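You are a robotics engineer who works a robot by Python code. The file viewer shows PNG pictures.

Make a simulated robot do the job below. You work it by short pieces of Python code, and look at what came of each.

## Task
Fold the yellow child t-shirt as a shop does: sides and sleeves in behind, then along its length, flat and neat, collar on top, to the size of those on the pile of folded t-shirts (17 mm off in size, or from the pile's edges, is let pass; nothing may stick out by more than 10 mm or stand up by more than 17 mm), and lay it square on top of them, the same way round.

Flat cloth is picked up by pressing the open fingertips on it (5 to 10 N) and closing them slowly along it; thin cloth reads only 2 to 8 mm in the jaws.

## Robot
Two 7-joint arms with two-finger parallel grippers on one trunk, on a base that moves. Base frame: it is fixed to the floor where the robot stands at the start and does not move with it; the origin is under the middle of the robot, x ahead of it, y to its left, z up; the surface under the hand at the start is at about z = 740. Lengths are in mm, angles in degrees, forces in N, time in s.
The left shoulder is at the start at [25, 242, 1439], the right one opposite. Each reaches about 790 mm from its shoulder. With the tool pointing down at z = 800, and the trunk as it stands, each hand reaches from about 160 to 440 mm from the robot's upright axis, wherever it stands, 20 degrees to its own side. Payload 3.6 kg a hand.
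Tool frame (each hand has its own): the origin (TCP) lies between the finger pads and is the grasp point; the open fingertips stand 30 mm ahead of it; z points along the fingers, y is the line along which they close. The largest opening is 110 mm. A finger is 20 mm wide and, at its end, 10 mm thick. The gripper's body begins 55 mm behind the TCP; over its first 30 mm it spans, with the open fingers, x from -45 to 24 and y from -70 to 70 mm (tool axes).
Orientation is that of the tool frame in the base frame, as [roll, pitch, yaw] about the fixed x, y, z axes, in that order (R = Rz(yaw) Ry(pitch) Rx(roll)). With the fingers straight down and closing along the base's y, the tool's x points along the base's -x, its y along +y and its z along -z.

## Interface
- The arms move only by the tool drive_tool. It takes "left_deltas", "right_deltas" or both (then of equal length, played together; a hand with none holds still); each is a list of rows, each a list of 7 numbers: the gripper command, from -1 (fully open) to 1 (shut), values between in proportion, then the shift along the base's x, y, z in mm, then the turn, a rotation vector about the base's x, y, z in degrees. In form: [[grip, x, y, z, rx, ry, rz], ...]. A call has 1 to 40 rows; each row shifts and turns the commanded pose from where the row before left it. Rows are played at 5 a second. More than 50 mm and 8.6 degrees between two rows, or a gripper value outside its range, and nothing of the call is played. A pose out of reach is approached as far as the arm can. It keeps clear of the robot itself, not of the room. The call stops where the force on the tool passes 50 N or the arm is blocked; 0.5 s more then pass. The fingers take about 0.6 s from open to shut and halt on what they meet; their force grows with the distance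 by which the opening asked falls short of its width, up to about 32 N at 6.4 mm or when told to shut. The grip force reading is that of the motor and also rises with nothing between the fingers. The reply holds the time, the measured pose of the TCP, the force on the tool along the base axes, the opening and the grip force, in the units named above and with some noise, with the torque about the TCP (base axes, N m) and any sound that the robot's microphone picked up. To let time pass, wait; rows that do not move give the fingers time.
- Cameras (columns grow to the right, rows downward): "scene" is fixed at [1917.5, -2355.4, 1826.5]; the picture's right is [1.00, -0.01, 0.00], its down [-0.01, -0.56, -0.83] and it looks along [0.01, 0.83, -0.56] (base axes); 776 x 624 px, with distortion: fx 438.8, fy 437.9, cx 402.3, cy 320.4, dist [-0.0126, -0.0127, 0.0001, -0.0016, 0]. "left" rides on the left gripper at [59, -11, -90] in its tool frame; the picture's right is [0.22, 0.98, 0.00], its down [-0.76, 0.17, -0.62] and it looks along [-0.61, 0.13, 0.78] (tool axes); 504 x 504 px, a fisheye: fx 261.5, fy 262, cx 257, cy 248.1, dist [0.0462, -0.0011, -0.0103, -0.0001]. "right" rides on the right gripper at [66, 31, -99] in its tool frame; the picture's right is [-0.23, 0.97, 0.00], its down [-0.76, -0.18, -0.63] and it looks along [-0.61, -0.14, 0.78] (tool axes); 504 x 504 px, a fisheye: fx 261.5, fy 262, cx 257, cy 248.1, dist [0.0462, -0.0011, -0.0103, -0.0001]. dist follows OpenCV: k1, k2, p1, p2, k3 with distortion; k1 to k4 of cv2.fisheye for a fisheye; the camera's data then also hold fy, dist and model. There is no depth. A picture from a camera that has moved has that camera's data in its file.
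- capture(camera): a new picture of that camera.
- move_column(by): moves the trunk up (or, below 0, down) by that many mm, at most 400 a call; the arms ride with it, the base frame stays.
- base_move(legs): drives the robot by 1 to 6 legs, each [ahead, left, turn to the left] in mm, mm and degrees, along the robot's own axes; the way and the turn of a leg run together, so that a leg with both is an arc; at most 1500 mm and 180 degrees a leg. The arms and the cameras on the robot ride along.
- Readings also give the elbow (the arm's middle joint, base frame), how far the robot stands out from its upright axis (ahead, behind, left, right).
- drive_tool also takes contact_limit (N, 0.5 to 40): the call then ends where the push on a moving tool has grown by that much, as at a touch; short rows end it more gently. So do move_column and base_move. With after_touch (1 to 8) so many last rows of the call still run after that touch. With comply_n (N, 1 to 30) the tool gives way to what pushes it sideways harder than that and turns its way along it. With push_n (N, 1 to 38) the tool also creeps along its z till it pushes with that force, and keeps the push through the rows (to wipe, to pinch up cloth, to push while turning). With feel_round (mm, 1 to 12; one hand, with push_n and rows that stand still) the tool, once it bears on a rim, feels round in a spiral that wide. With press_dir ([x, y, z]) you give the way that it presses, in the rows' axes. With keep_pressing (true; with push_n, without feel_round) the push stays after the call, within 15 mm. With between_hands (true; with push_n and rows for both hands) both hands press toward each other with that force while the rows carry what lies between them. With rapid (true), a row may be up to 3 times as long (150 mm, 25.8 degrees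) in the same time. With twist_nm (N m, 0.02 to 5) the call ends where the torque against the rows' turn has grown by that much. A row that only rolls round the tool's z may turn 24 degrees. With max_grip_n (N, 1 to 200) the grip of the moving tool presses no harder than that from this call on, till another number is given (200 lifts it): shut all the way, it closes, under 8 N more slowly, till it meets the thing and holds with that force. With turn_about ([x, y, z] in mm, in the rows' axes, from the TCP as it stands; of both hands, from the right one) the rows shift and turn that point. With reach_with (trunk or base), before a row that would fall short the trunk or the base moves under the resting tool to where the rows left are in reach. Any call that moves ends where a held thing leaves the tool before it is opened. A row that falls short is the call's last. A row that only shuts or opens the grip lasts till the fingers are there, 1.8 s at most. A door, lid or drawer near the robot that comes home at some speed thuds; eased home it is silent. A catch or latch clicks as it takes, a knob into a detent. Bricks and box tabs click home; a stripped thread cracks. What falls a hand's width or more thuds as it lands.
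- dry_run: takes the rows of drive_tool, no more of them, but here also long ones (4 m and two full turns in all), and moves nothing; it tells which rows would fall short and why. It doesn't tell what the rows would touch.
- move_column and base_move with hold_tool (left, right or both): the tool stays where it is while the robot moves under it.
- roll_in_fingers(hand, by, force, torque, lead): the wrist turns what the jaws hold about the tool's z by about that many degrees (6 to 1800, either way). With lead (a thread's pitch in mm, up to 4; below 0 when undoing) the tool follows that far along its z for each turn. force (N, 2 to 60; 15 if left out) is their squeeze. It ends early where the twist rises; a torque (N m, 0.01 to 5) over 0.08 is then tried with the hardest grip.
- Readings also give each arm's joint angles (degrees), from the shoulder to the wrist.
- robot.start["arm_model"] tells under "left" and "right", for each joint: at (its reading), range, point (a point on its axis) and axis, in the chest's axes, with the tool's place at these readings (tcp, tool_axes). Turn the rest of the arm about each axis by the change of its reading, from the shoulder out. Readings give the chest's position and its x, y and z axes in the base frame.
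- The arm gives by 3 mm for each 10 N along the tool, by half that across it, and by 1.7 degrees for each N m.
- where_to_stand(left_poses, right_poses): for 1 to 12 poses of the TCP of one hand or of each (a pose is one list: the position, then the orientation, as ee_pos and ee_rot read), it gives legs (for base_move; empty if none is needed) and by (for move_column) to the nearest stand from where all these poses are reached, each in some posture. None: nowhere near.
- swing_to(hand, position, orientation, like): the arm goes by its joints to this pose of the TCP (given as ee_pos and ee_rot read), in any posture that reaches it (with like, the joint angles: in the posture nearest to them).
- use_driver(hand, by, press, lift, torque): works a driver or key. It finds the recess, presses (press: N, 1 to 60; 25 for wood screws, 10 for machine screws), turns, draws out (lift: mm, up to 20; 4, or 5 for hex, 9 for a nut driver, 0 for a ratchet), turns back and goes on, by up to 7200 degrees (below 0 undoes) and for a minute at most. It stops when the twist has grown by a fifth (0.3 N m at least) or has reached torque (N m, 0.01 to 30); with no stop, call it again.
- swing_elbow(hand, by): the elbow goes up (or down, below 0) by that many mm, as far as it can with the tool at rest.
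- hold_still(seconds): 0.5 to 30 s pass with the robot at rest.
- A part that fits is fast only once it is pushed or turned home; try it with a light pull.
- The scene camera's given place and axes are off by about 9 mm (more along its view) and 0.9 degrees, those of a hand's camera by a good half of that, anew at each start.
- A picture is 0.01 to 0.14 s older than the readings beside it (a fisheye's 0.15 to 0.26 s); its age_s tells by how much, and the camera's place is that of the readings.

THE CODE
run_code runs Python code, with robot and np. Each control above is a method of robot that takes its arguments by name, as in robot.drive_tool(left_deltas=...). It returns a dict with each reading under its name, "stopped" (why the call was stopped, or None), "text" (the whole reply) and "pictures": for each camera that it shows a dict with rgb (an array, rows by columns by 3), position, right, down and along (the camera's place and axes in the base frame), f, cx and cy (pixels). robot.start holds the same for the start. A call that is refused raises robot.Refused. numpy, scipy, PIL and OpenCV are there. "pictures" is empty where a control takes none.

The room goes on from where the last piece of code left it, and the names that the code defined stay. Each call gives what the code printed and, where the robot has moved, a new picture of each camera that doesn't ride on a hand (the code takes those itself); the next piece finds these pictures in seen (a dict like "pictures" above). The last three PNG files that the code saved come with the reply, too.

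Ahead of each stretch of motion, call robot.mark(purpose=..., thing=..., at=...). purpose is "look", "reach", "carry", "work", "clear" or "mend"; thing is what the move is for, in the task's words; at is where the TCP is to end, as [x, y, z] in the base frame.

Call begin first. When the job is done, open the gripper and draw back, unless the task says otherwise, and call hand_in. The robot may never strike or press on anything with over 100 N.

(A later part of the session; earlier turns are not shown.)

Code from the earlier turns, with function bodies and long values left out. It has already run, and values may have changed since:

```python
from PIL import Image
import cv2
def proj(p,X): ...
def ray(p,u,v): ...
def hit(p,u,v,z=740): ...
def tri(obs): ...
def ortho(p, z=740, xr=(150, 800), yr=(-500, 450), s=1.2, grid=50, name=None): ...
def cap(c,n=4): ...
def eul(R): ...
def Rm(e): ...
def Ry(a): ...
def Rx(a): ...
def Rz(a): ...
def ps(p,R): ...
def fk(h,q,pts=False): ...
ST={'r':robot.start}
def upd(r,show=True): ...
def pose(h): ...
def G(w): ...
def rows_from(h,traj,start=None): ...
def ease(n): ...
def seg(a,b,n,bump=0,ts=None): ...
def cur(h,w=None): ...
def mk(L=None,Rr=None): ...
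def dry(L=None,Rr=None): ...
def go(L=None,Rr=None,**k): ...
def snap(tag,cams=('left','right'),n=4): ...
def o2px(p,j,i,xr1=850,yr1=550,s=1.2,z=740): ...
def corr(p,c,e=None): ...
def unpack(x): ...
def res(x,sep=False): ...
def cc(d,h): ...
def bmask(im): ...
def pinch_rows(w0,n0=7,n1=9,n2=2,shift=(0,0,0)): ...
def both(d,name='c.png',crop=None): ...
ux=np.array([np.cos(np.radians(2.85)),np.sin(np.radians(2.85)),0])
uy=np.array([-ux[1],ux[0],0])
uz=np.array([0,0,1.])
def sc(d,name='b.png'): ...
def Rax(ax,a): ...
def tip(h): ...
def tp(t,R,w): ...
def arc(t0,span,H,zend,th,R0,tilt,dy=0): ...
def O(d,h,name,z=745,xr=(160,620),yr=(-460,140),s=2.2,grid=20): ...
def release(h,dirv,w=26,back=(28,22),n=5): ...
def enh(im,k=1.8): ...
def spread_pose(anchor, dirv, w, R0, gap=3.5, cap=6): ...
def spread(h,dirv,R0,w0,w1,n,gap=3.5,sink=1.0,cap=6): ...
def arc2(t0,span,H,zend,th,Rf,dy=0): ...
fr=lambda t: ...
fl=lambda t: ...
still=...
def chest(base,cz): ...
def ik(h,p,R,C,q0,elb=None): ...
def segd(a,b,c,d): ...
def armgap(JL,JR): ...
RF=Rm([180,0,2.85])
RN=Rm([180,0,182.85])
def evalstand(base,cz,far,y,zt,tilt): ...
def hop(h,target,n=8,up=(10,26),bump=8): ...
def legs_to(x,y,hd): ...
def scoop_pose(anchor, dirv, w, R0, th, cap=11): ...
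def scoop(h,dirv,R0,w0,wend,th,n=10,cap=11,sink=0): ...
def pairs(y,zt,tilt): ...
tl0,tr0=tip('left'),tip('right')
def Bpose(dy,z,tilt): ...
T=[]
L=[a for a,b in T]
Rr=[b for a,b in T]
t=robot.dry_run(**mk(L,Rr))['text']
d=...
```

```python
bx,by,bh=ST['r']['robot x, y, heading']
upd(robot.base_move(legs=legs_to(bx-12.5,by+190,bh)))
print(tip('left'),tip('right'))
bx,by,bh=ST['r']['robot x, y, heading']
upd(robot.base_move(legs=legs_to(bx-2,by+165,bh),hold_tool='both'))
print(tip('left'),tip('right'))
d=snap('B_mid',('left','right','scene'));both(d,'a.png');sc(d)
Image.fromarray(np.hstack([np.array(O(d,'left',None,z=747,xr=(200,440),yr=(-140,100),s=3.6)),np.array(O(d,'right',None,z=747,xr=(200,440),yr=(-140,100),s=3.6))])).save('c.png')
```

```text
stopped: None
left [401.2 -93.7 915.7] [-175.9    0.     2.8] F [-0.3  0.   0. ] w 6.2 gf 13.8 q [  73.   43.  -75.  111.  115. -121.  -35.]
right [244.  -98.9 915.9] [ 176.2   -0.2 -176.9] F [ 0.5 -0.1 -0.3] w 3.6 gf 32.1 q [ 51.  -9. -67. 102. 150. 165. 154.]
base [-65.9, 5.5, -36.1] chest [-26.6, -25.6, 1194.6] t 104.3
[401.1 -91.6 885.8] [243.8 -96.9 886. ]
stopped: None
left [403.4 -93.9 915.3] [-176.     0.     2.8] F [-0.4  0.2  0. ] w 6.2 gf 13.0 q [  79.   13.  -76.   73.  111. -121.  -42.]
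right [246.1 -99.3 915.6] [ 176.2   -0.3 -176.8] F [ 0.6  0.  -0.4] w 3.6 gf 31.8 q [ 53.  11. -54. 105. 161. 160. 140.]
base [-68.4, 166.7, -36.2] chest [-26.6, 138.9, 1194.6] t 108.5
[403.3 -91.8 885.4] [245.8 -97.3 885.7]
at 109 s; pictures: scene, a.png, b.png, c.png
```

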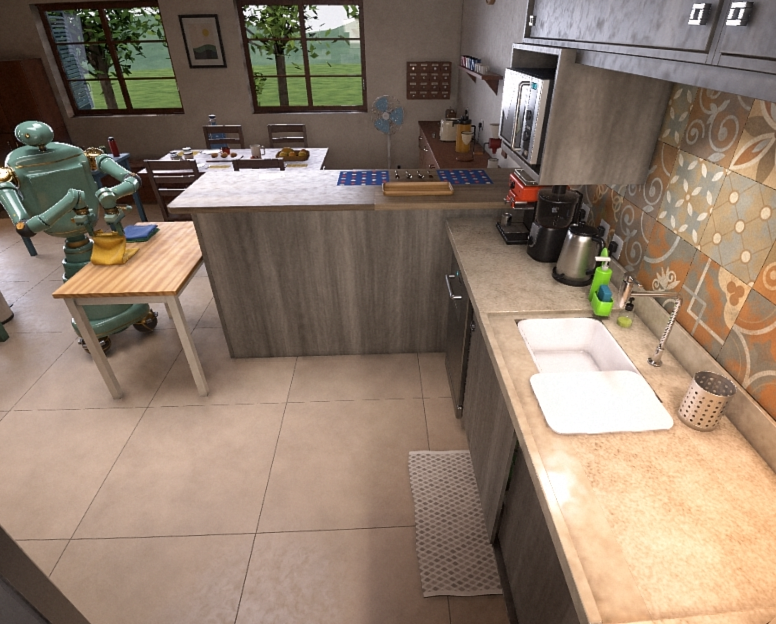

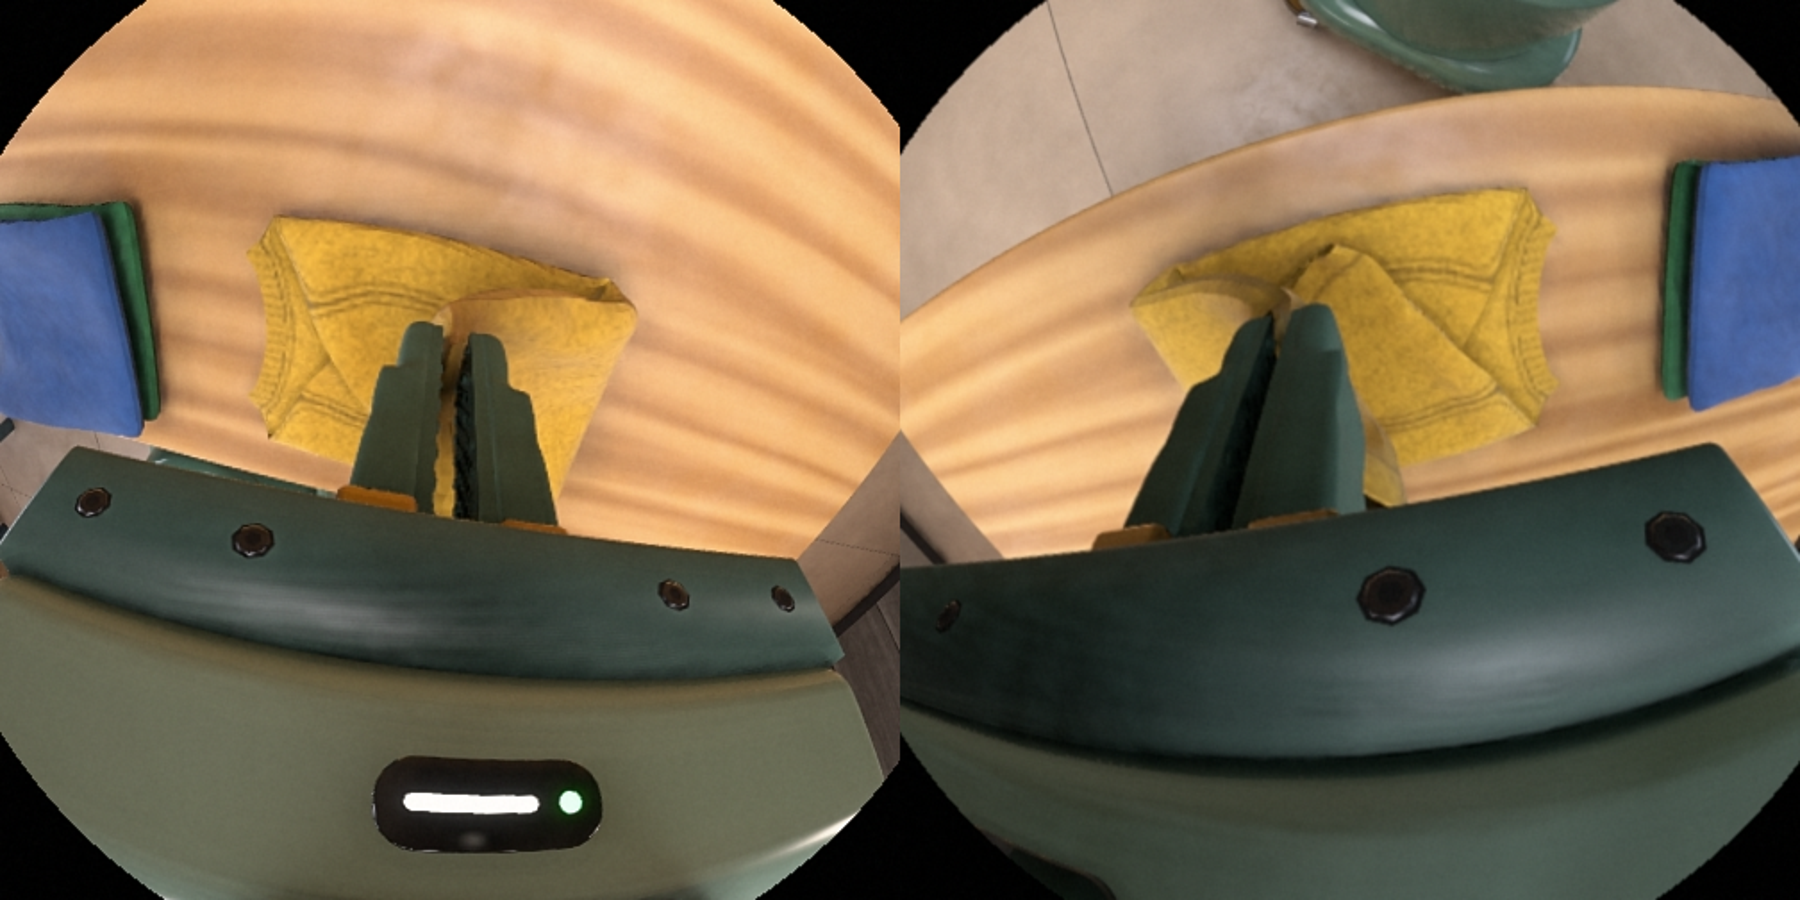

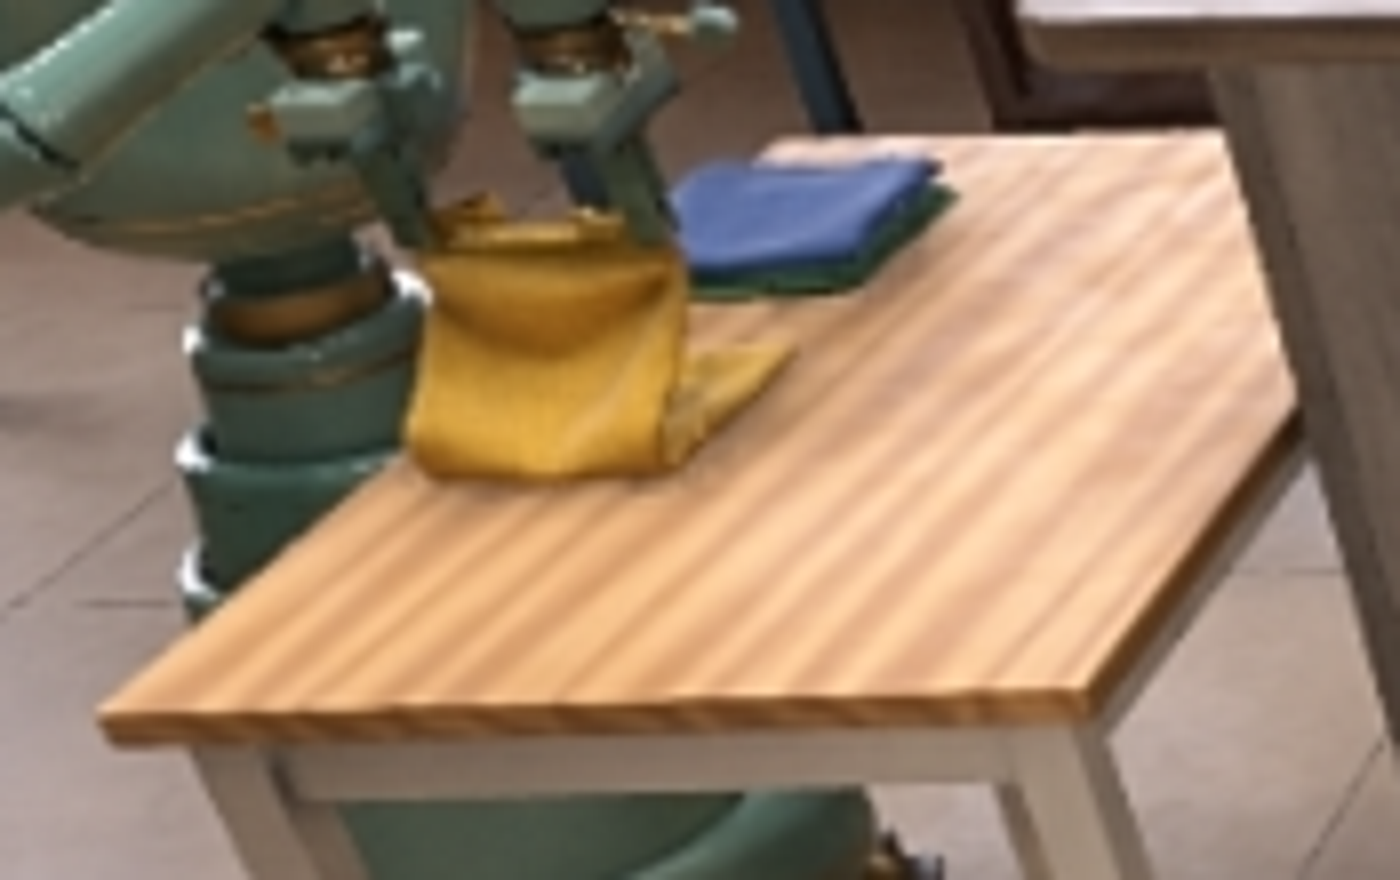

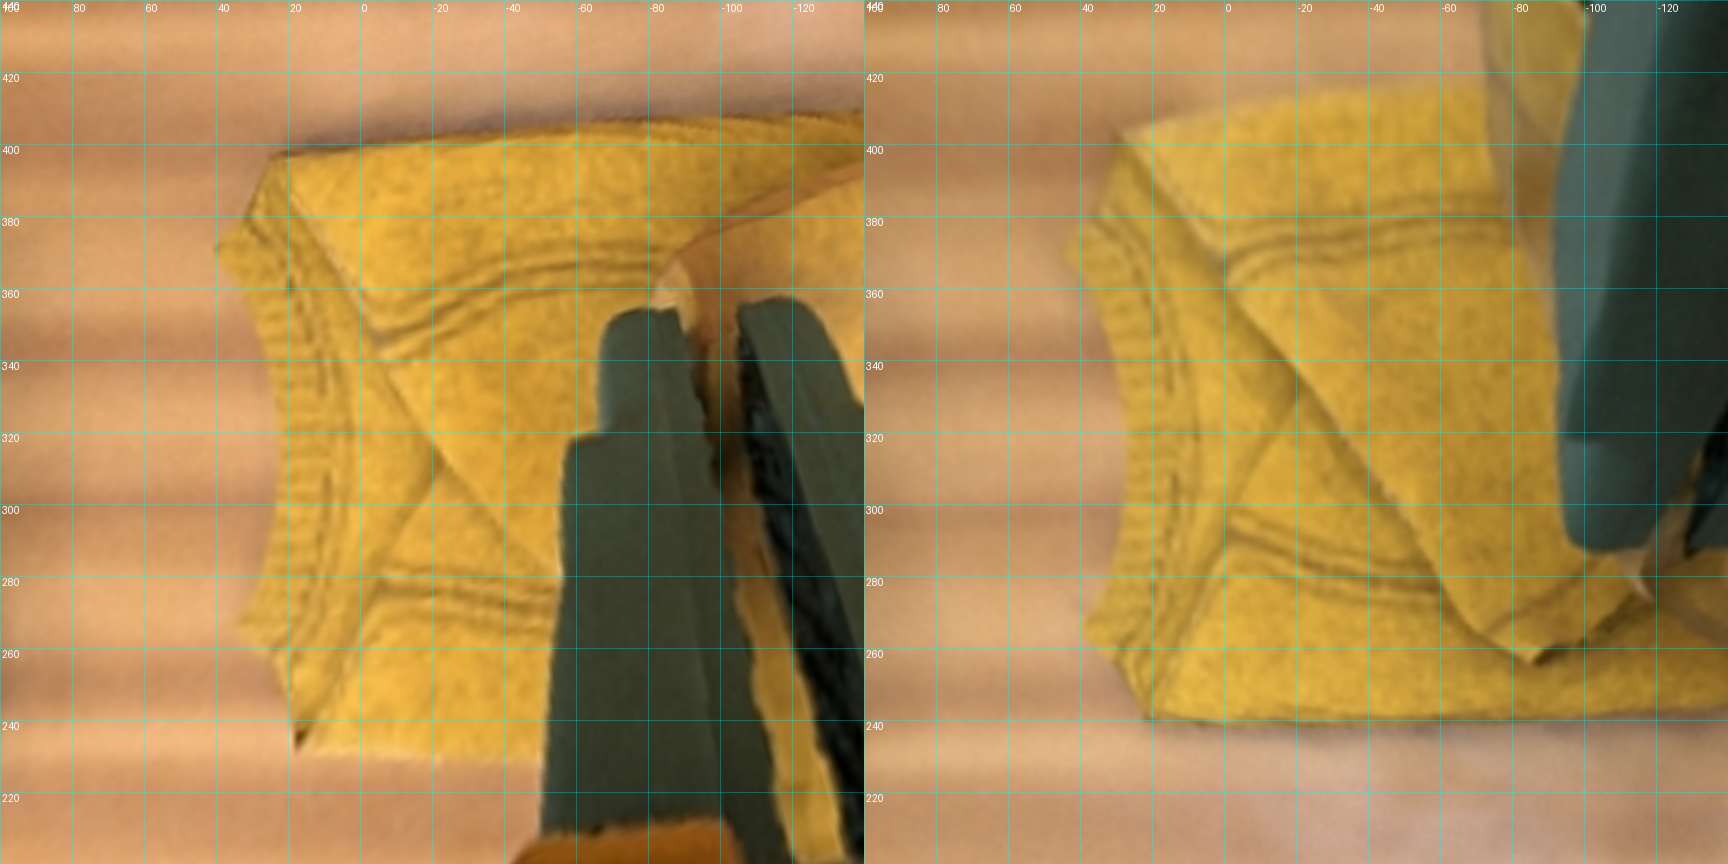

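```python
a0,b0=tip('left'),tip('right');a1=np.array([396.5,-6,766]);b1=np.array([239,-10,766])
L=[];Rr=[]
for t in ease(13):
    th=np.radians(57)*(1-t);sy=(np.cos(th)-np.cos(np.radians(57)))/(1-np.cos(np.radians(57)));sz=1-np.sin(th)/np.sin(np.radians(57))
    sy=0.75*sy+0.25*sz;tl=-4+37*t**1.2
    for p0,p1,R0_,lst in [(a0,a1,RF,L),(b0,b1,RN,Rr)]:
        p=p0+(p1-p0)*np.array([sy,sy,sz]);lst.append(tp(p,Rax(ux,-tl)@R0_,0))
t=robot.dry_run(**mk(L,Rr))['text'];print(t)
if t.startswith('every'):
    go(L,Rr);print(tip('left'),tip('right'))
    d=snap('B_end',('left','right','scene'));both(d,'a.png');sc(d)
    Image.fromarray(np.hstack([np.array(O(d,'left',None,z=752,xr=(200,450),yr=(-220,70),s=3.1)),np.array(O(d,'right',None,z=752,xr=(200,450),yr=(-220,70),s=3.1))])).save('c.png')
```

```text
every row is in reach
stopped: None
left [395.6  10.3 791.9] [147.4   0.1   2.7] F [-0.2  0.2  0.1] w 5.0 gf 31.8 q [ 41.  44. -61. 105.  65. -62. -72.]
right [237.8   6.4 791.6] [-146.9    0.  -177.2] F [0.7 0.2 0. ] w 3.6 gf 32.6 q [ 51. -10. -92.  83. 132. 160. 159.]
base [-68.4, 166.6, -36.2] chest [-26.9, 139.3, 1195.0] t 111.7
[396.3  -5.8 766.6] [238.6 -10.  766.5]
at 112 s; pictures: scene, a.png, b.png, c.png
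```

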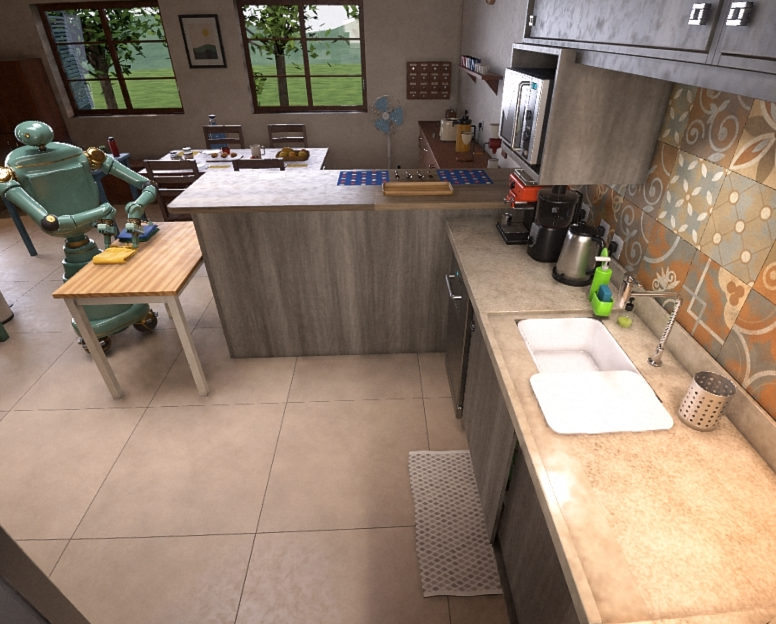

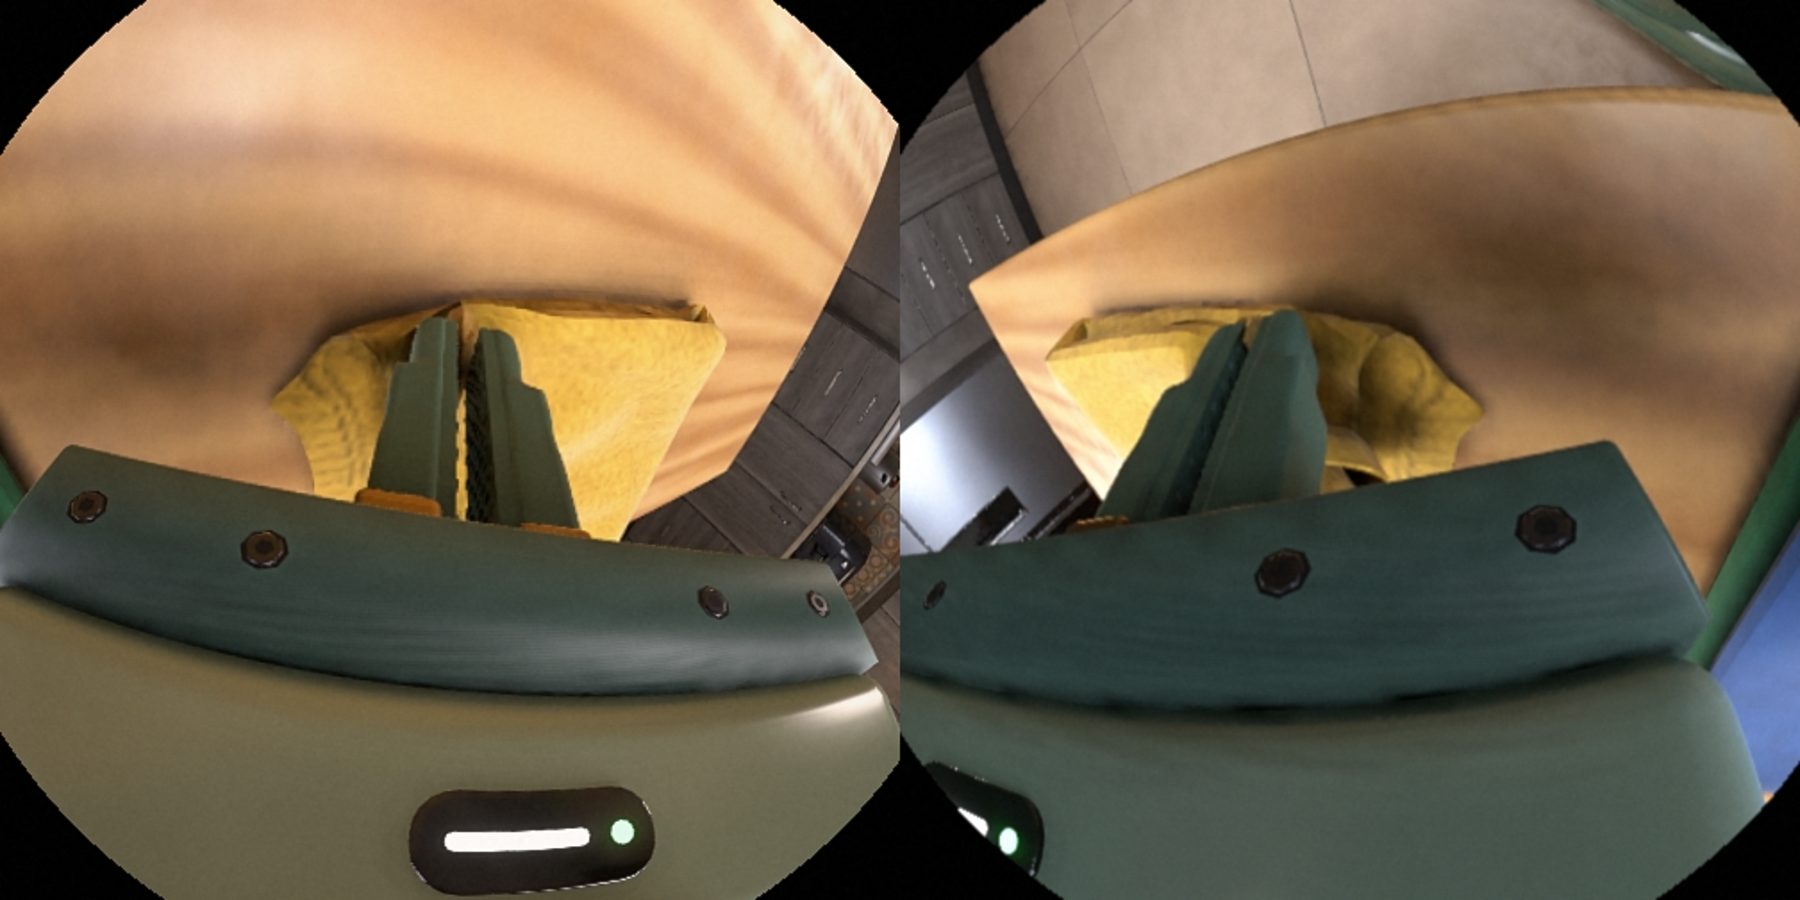

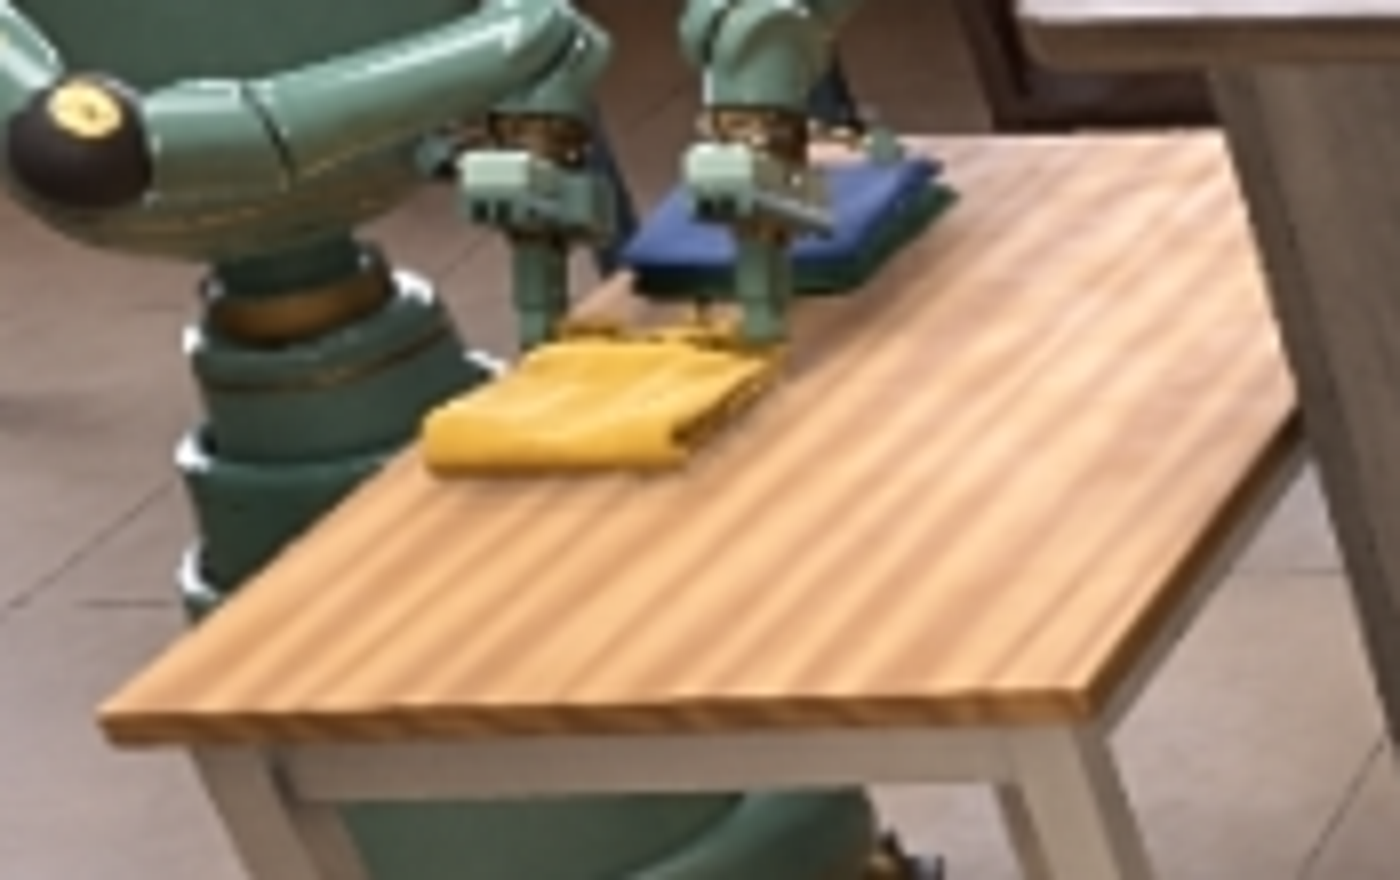

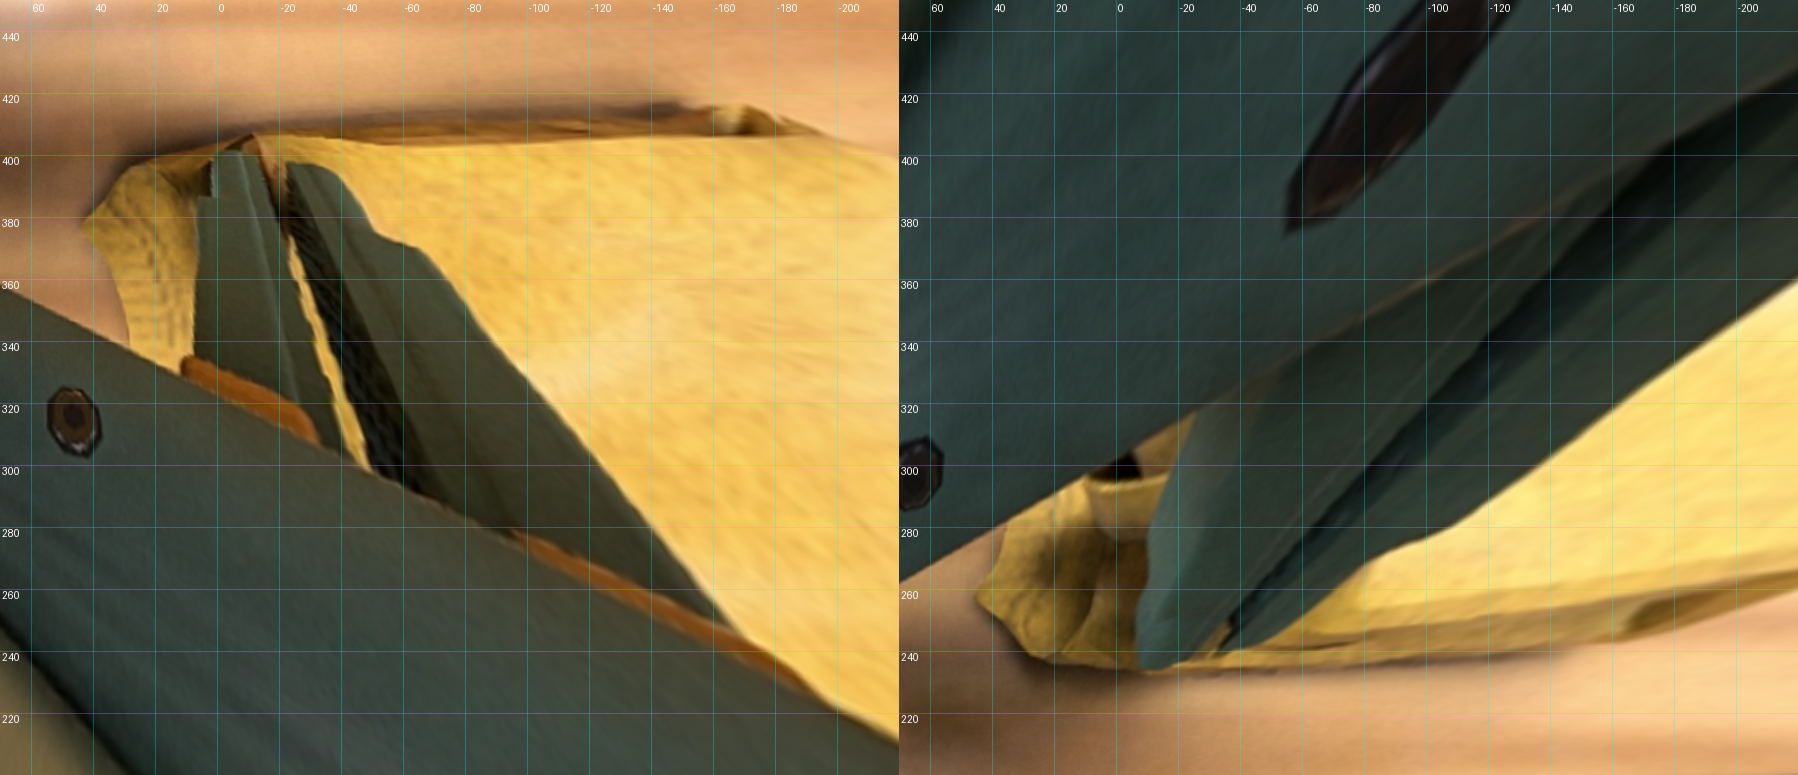

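```python
def rel2(h,dirv,target,n=8):
    p,R=pose(h)
    T=[(p+uz*1+dirv*1,R,12),(p+uz*2+dirv*5,R,24),(p+uz*4+dirv*16,R,24),(p+uz*12+dirv*28,R,24),(p+uz*30+dirv*30,R,22)]
    return T+seg(T[-1],target,n)
L=rel2('left',uy,([385,-30,865],RF,10));Rr=rel2('right',uy,([240,-36,865],RN,10))
t=robot.dry_run(**mk(L,Rr))['text'];print(t)
if t.startswith('every'):
    robot.mark(purpose='clear',thing='yellow t-shirt: hem',at=[385,-30,865])
    go(L,Rr)
    d=snap('B_rel',('left','right','scene'));both(d,'a.png',(40,330,60,440));sc(d)
    Image.fromarray(np.hstack([np.array(O(d,'left',None,z=757,xr=(200,450),yr=(-220,70),s=3.1)),np.array(O(d,'right',None,z=757,xr=(200,450),yr=(-220,70),s=3.1))])).save('c.png')
```

```text
every row is in reach
stopped: None
left [384.1 -29.2 864.3] [179.8  -0.3   3. ] F [-0.4  0.1 -0.1] w 10.1 gf 0.1 q [  69.   26.  -75.   94.  100. -113.  -40.]
right [240.4 -36.6 865.1] [ 180.     0.2 -177.1] F [ 0.7 -0.1 -0.1] w 9.2 gf 0.2 q [ 45.   4. -60. 104. 151. 156. 147.]
base [-68.4, 166.6, -36.2] chest [-26.8, 139.2, 1194.5] t 115.8
at 116 s; pictures: scene, a.png, b.png, c.png
```

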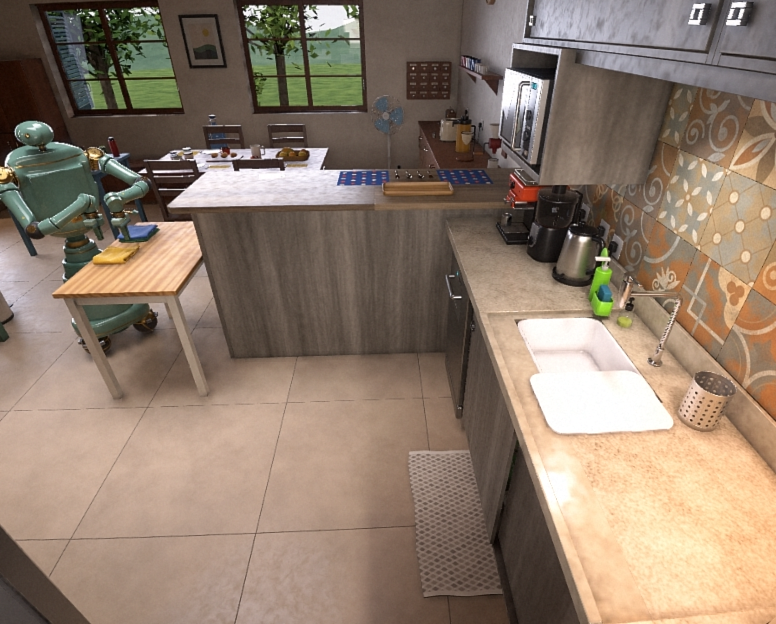

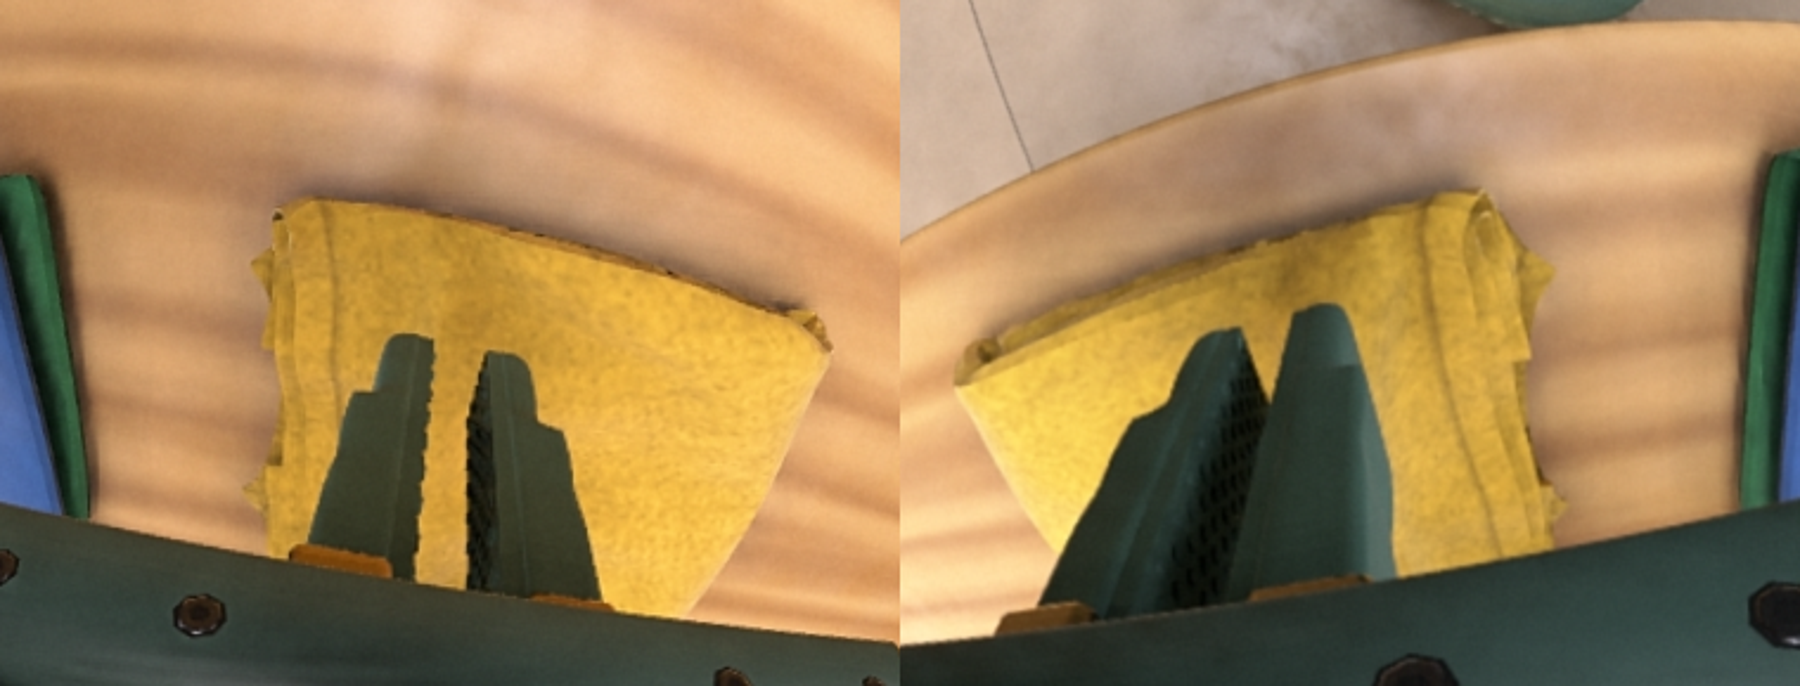

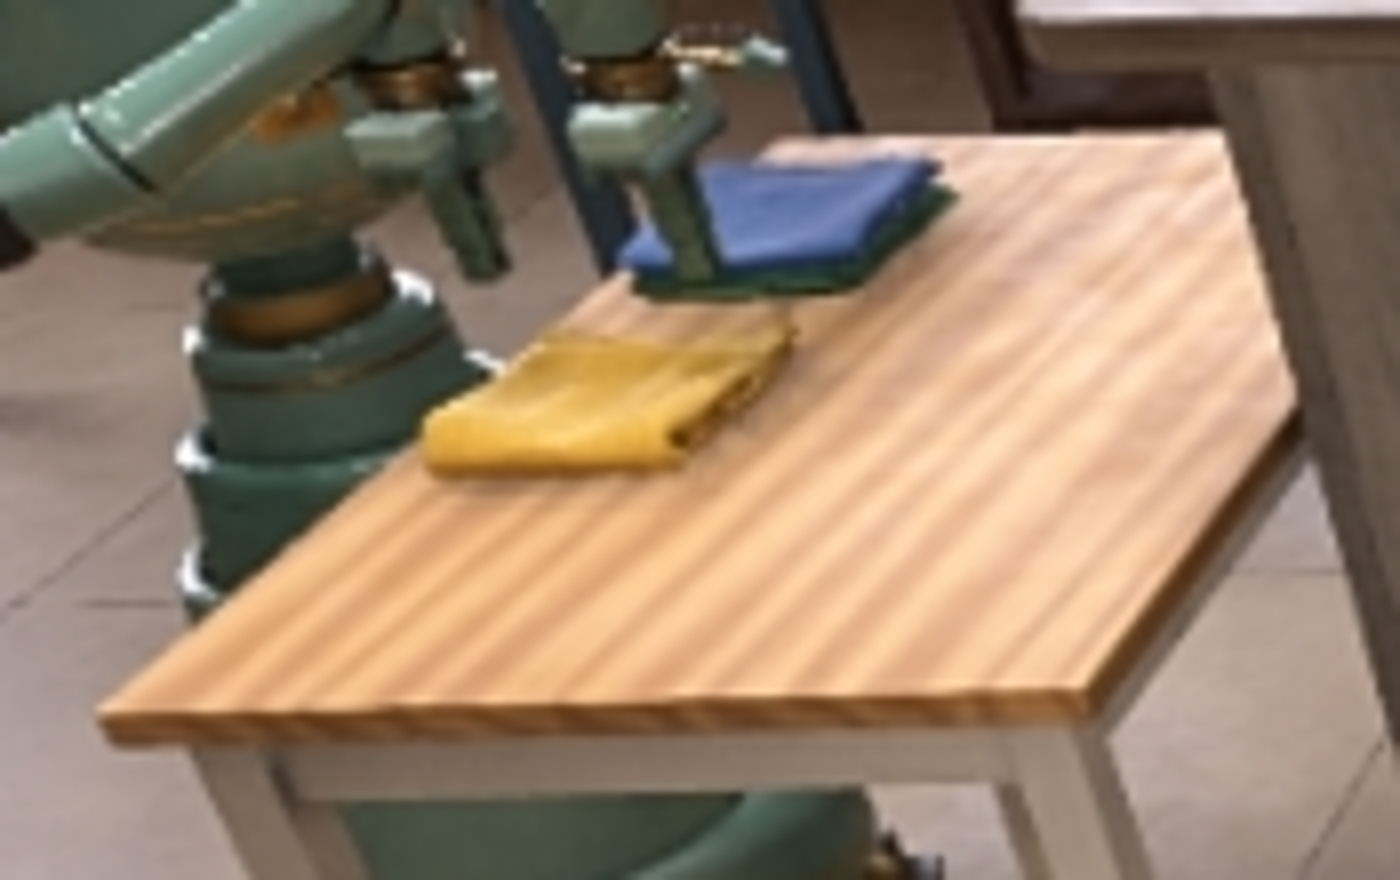

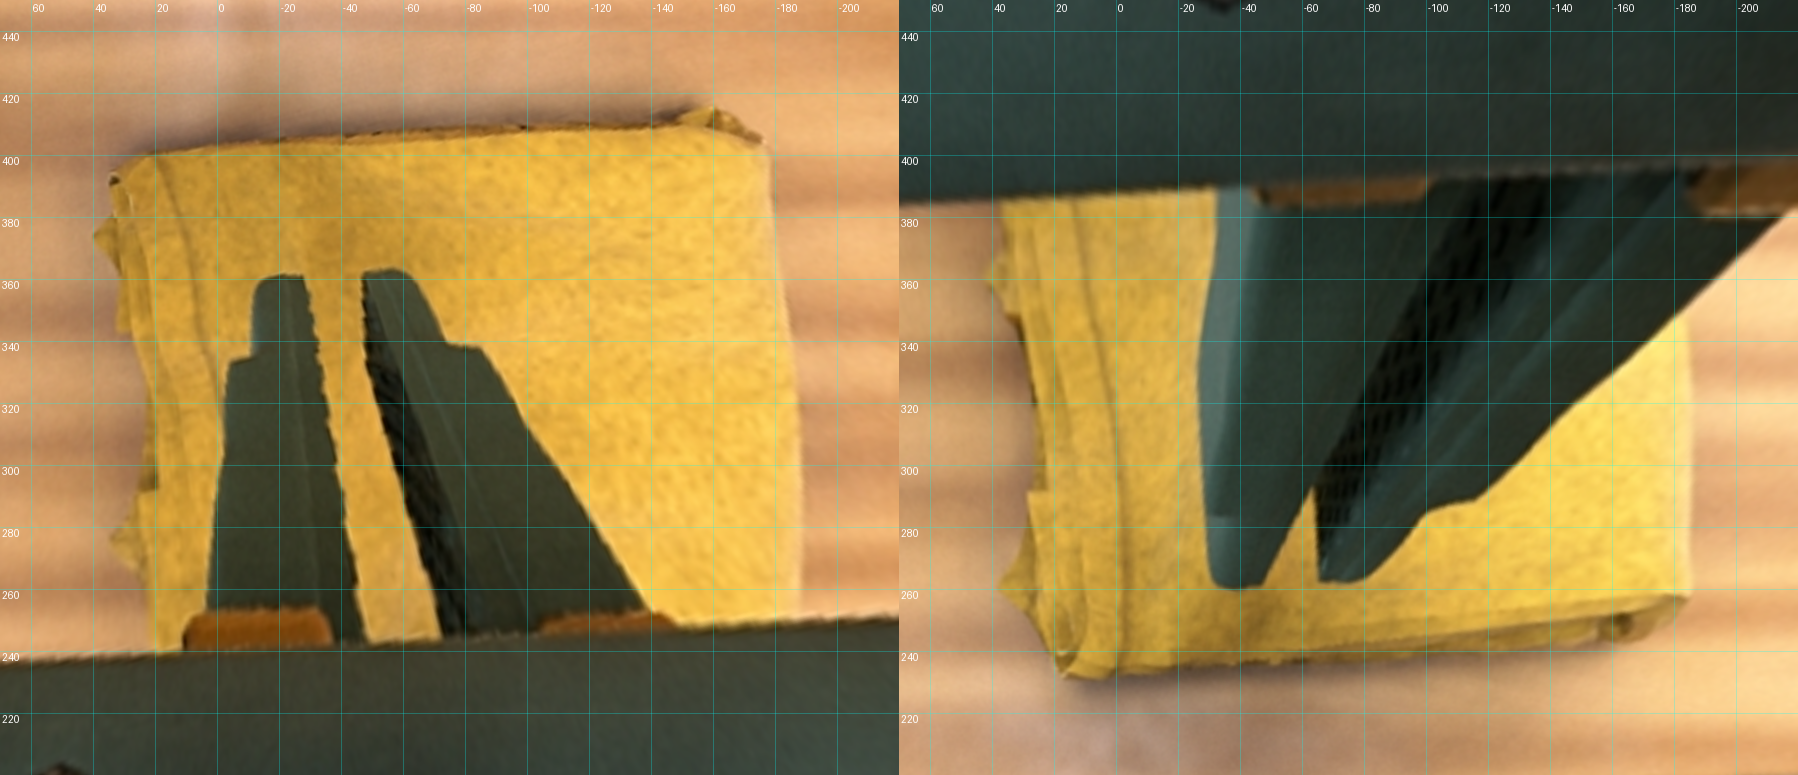

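```python
def ymask(im):
    f=im.astype(float);return (f[...,0]>f[...,2]*2.0+10)&(f[...,1]>f[...,0]*0.66)&(f[...,0]>90)
def sweep(pa,pb,xr,yr,zs,s=1.5,win=9):
    sc_=[];ms=[]
    for z in zs:
        A=ortho(pa,z=z,xr=xr,yr=yr,s=s,grid=0);B=ortho(pb,z=z,xr=xr,yr=yr,s=s,grid=0)
        m=(ymask(A)&ymask(B)).astype(np.uint8);m=cv2.erode(m,np.ones((5,5),np.uint8)).astype(np.float32)
        def hp(I):
            g=np.log(I[...,:2].astype(np.float32).mean(2)+5);return cv2.GaussianBlur(g,(0,0),1.0)-cv2.GaussianBlur(g,(0,0),4)
        a,b=hp(A)*m,hp(B)*m;Gs=lambda v:cv2.GaussianBlur(v,(0,0),win)
        n=Gs(a*b)/np.sqrt(Gs(a*a)*Gs(b*b)+1e-12);n[Gs(m)<0.5]=-1;sc_.append(n)
    sc_=np.array(sc_);return np.array(zs)[sc_.argmax(0)],sc_.max(0)
def showh(Z,Cf,xr,yr,s=1.5,step=15,thr=0.3):
    ys=np.arange(yr[1]-step,yr[0],-step);print('    ',' '.join('%4d'%y for y in ys))
    for x in np.arange(xr[1]-step,xr[0],-step):
        i=int((xr[1]-x)*s);print('%4d'%x,' '.join(('%4d'%Z[i,int((yr[1]-y)*s)]) if Cf[i,int((yr[1]-y)*s)]>thr else '   .' for y in ys))
xr,yr=(225,425),(-200,55)
Z,Cf=sweep(cc(d,'left'),cc(d,'right'),xr,yr,np.arange(740,790,1.0));showh(Z,Cf,xr,yr)
Image.fromarray(d['scene']['rgb'][235:272,85:145]).resize((1440,888),Image.BICUBIC).save('a.png')
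```

```text
40   25   10   -5  -20  -35  -50  -65  -80  -95 -110 -125 -140 -155 -170 -185
 410    .    .    .    .    .    .    .    .    .    .    .    .    .    .    .    .
 395    .  745  745  745  744    .    .    .    .    .    .    .    .    .    .    .
 380    .    .  756    .    .    .    .    .    .    .    .    .    .    .    .    .
 365    .  743  745    .    .    .    .    .    .    .    .    .    .    .    .    .
 350    .  747  749  749    .    .    .    .    .    .    .    .    .    .    .    .
 335    .  752  752  755    .    .    .    .    .    .    .    .    .    .    .    .
 320    .  745  747    .    .    .    .    .    .    .    .    .    .    .    .    .
 305    .    .  740    .    .    .    .    .    .    .    .    .    .    .    .    .
 290    .    .  741    .    .    .    .    .    .    .    .    .    .    .    .    .
 275    .  747    .    .    .    .    .    .    .    .    .    .    .    .    .    .
 260    .    .    .    .    .    .    .  756    .    .    .    .  754  764  764  751
 245    .    .  747    .    .    .    .  755    .    .    .    .    .    .    .    .
 230    .    .    .    .    .    .    .    .    .    .    .    .    .    .    .    .
at 116 s; pictures: a.png
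```

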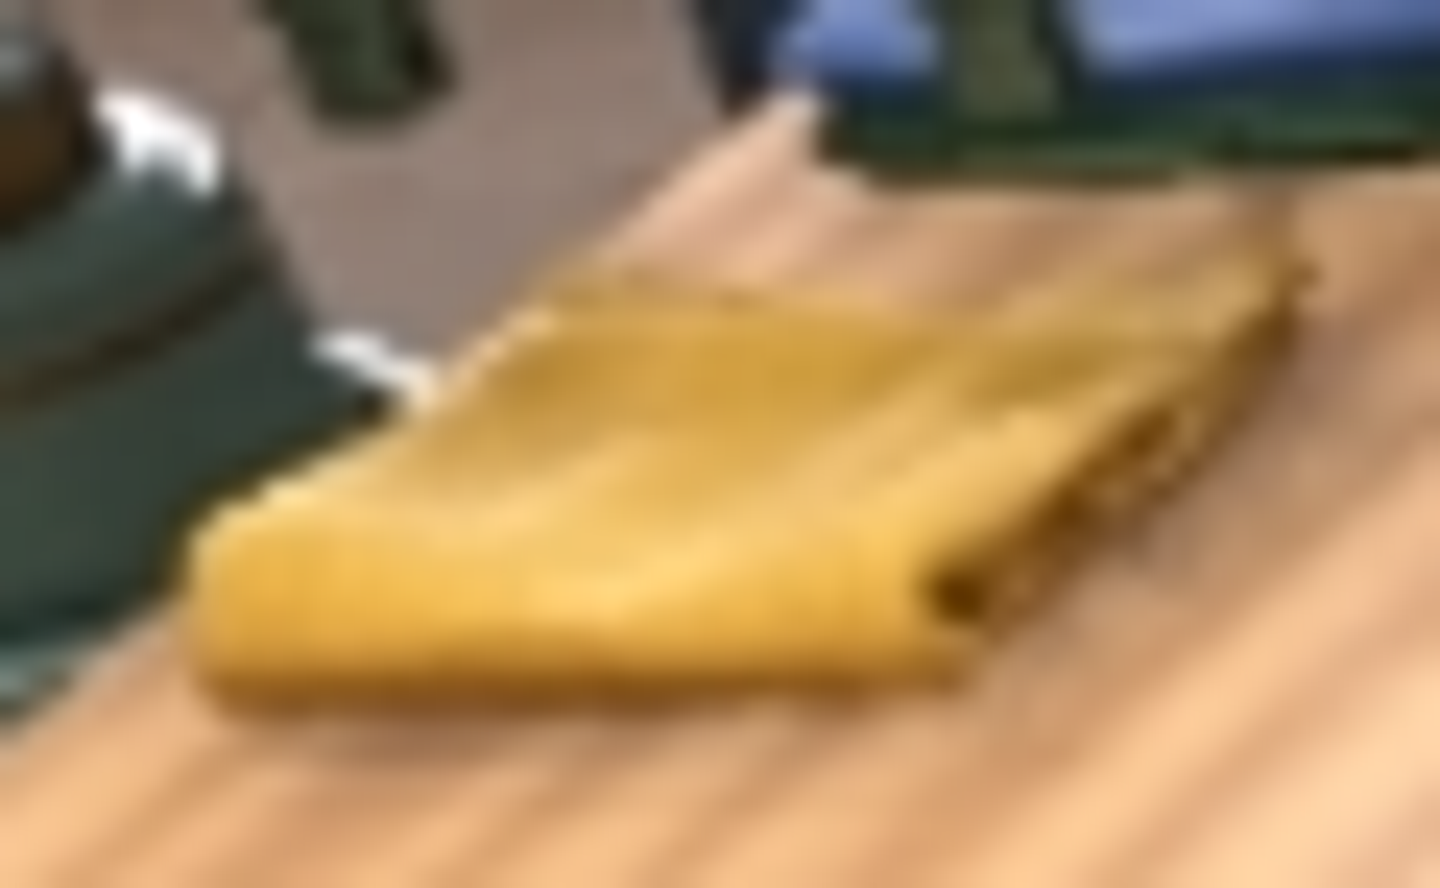

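```python
print(ST['r']['time'],pose('left')[0],pose('right')[0])
L=seg(cur('left',10),tp([396,-158,790],RF,10),8,bump=10)+[tp([396,-158,z],RF,10) for z in (778,768,761)]
Rr=seg(cur('right',10),tp([258,-164,790],RN,10),8,bump=10)+[tp([258,-164,z],RN,10) for z in (778,768,761)]
t=robot.dry_run(**mk(L+[tp([396,-158,748],RF,10)],Rr+[tp([258,-164,748],RN,10)]))['text'];print(t)
if t.startswith('every'):
    robot.mark(purpose='work',thing='yellow t-shirt: press the lengthwise fold flat',at=[396,-158,780])
    go(L,Rr)
    upd(robot.drive_tool(left_deltas=still(10,10),right_deltas=still(10,10),push_n=15))
    print(tip('left'),tip('right'))
    d=snap('press1',('left','right','scene'));both(d,'a.png',(40,330,60,440));sc(d)
```

```text
115.8 [384.1 -29.2 864.3] [240.4 -36.6 865.1]
every row is in reach
stopped: None
left [ 396.3 -157.4  791.8] [179.9  -0.1   2.6] F [-0.3  0.2  0.5] w 10.1 gf 0.0 q [ 70.  -6. -73.  37.  86. -94. -71.]
right [ 257.9 -163.   791.1] [ 179.9    0.1 -177.1] F [ 0.3  0.  -0.2] w 9.2 gf 0.1 q [ 34.   2. -34.  88. 145. 137. 125.]
base [-68.4, 166.6, -36.2] chest [-27.0, 139.4, 1195.1] t 118.5
stopped: None
left [ 395.2 -158.   780.6] [179.8  -0.4   2.5] F [-0.5  2.3 14.8] w 10.1 gf 0.3 q [ 69.  -8. -74.  32.  84. -91. -74.]
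right [ 257.8 -163.5  779.3] [-179.9    0.4 -177.2] F [-0.3 -1.  15.1] w 9.5 gf 0.3 q [ 32.   1. -33.  86. 144. 134. 126.]
base [-68.4, 166.6, -36.2] chest [-28.8, 140.6, 1195.4] t 120.6
[ 395.4 -158.1  750.6] [ 258.  -163.5  749.3]
at 122 s; pictures: scene, a.png, b.png
```

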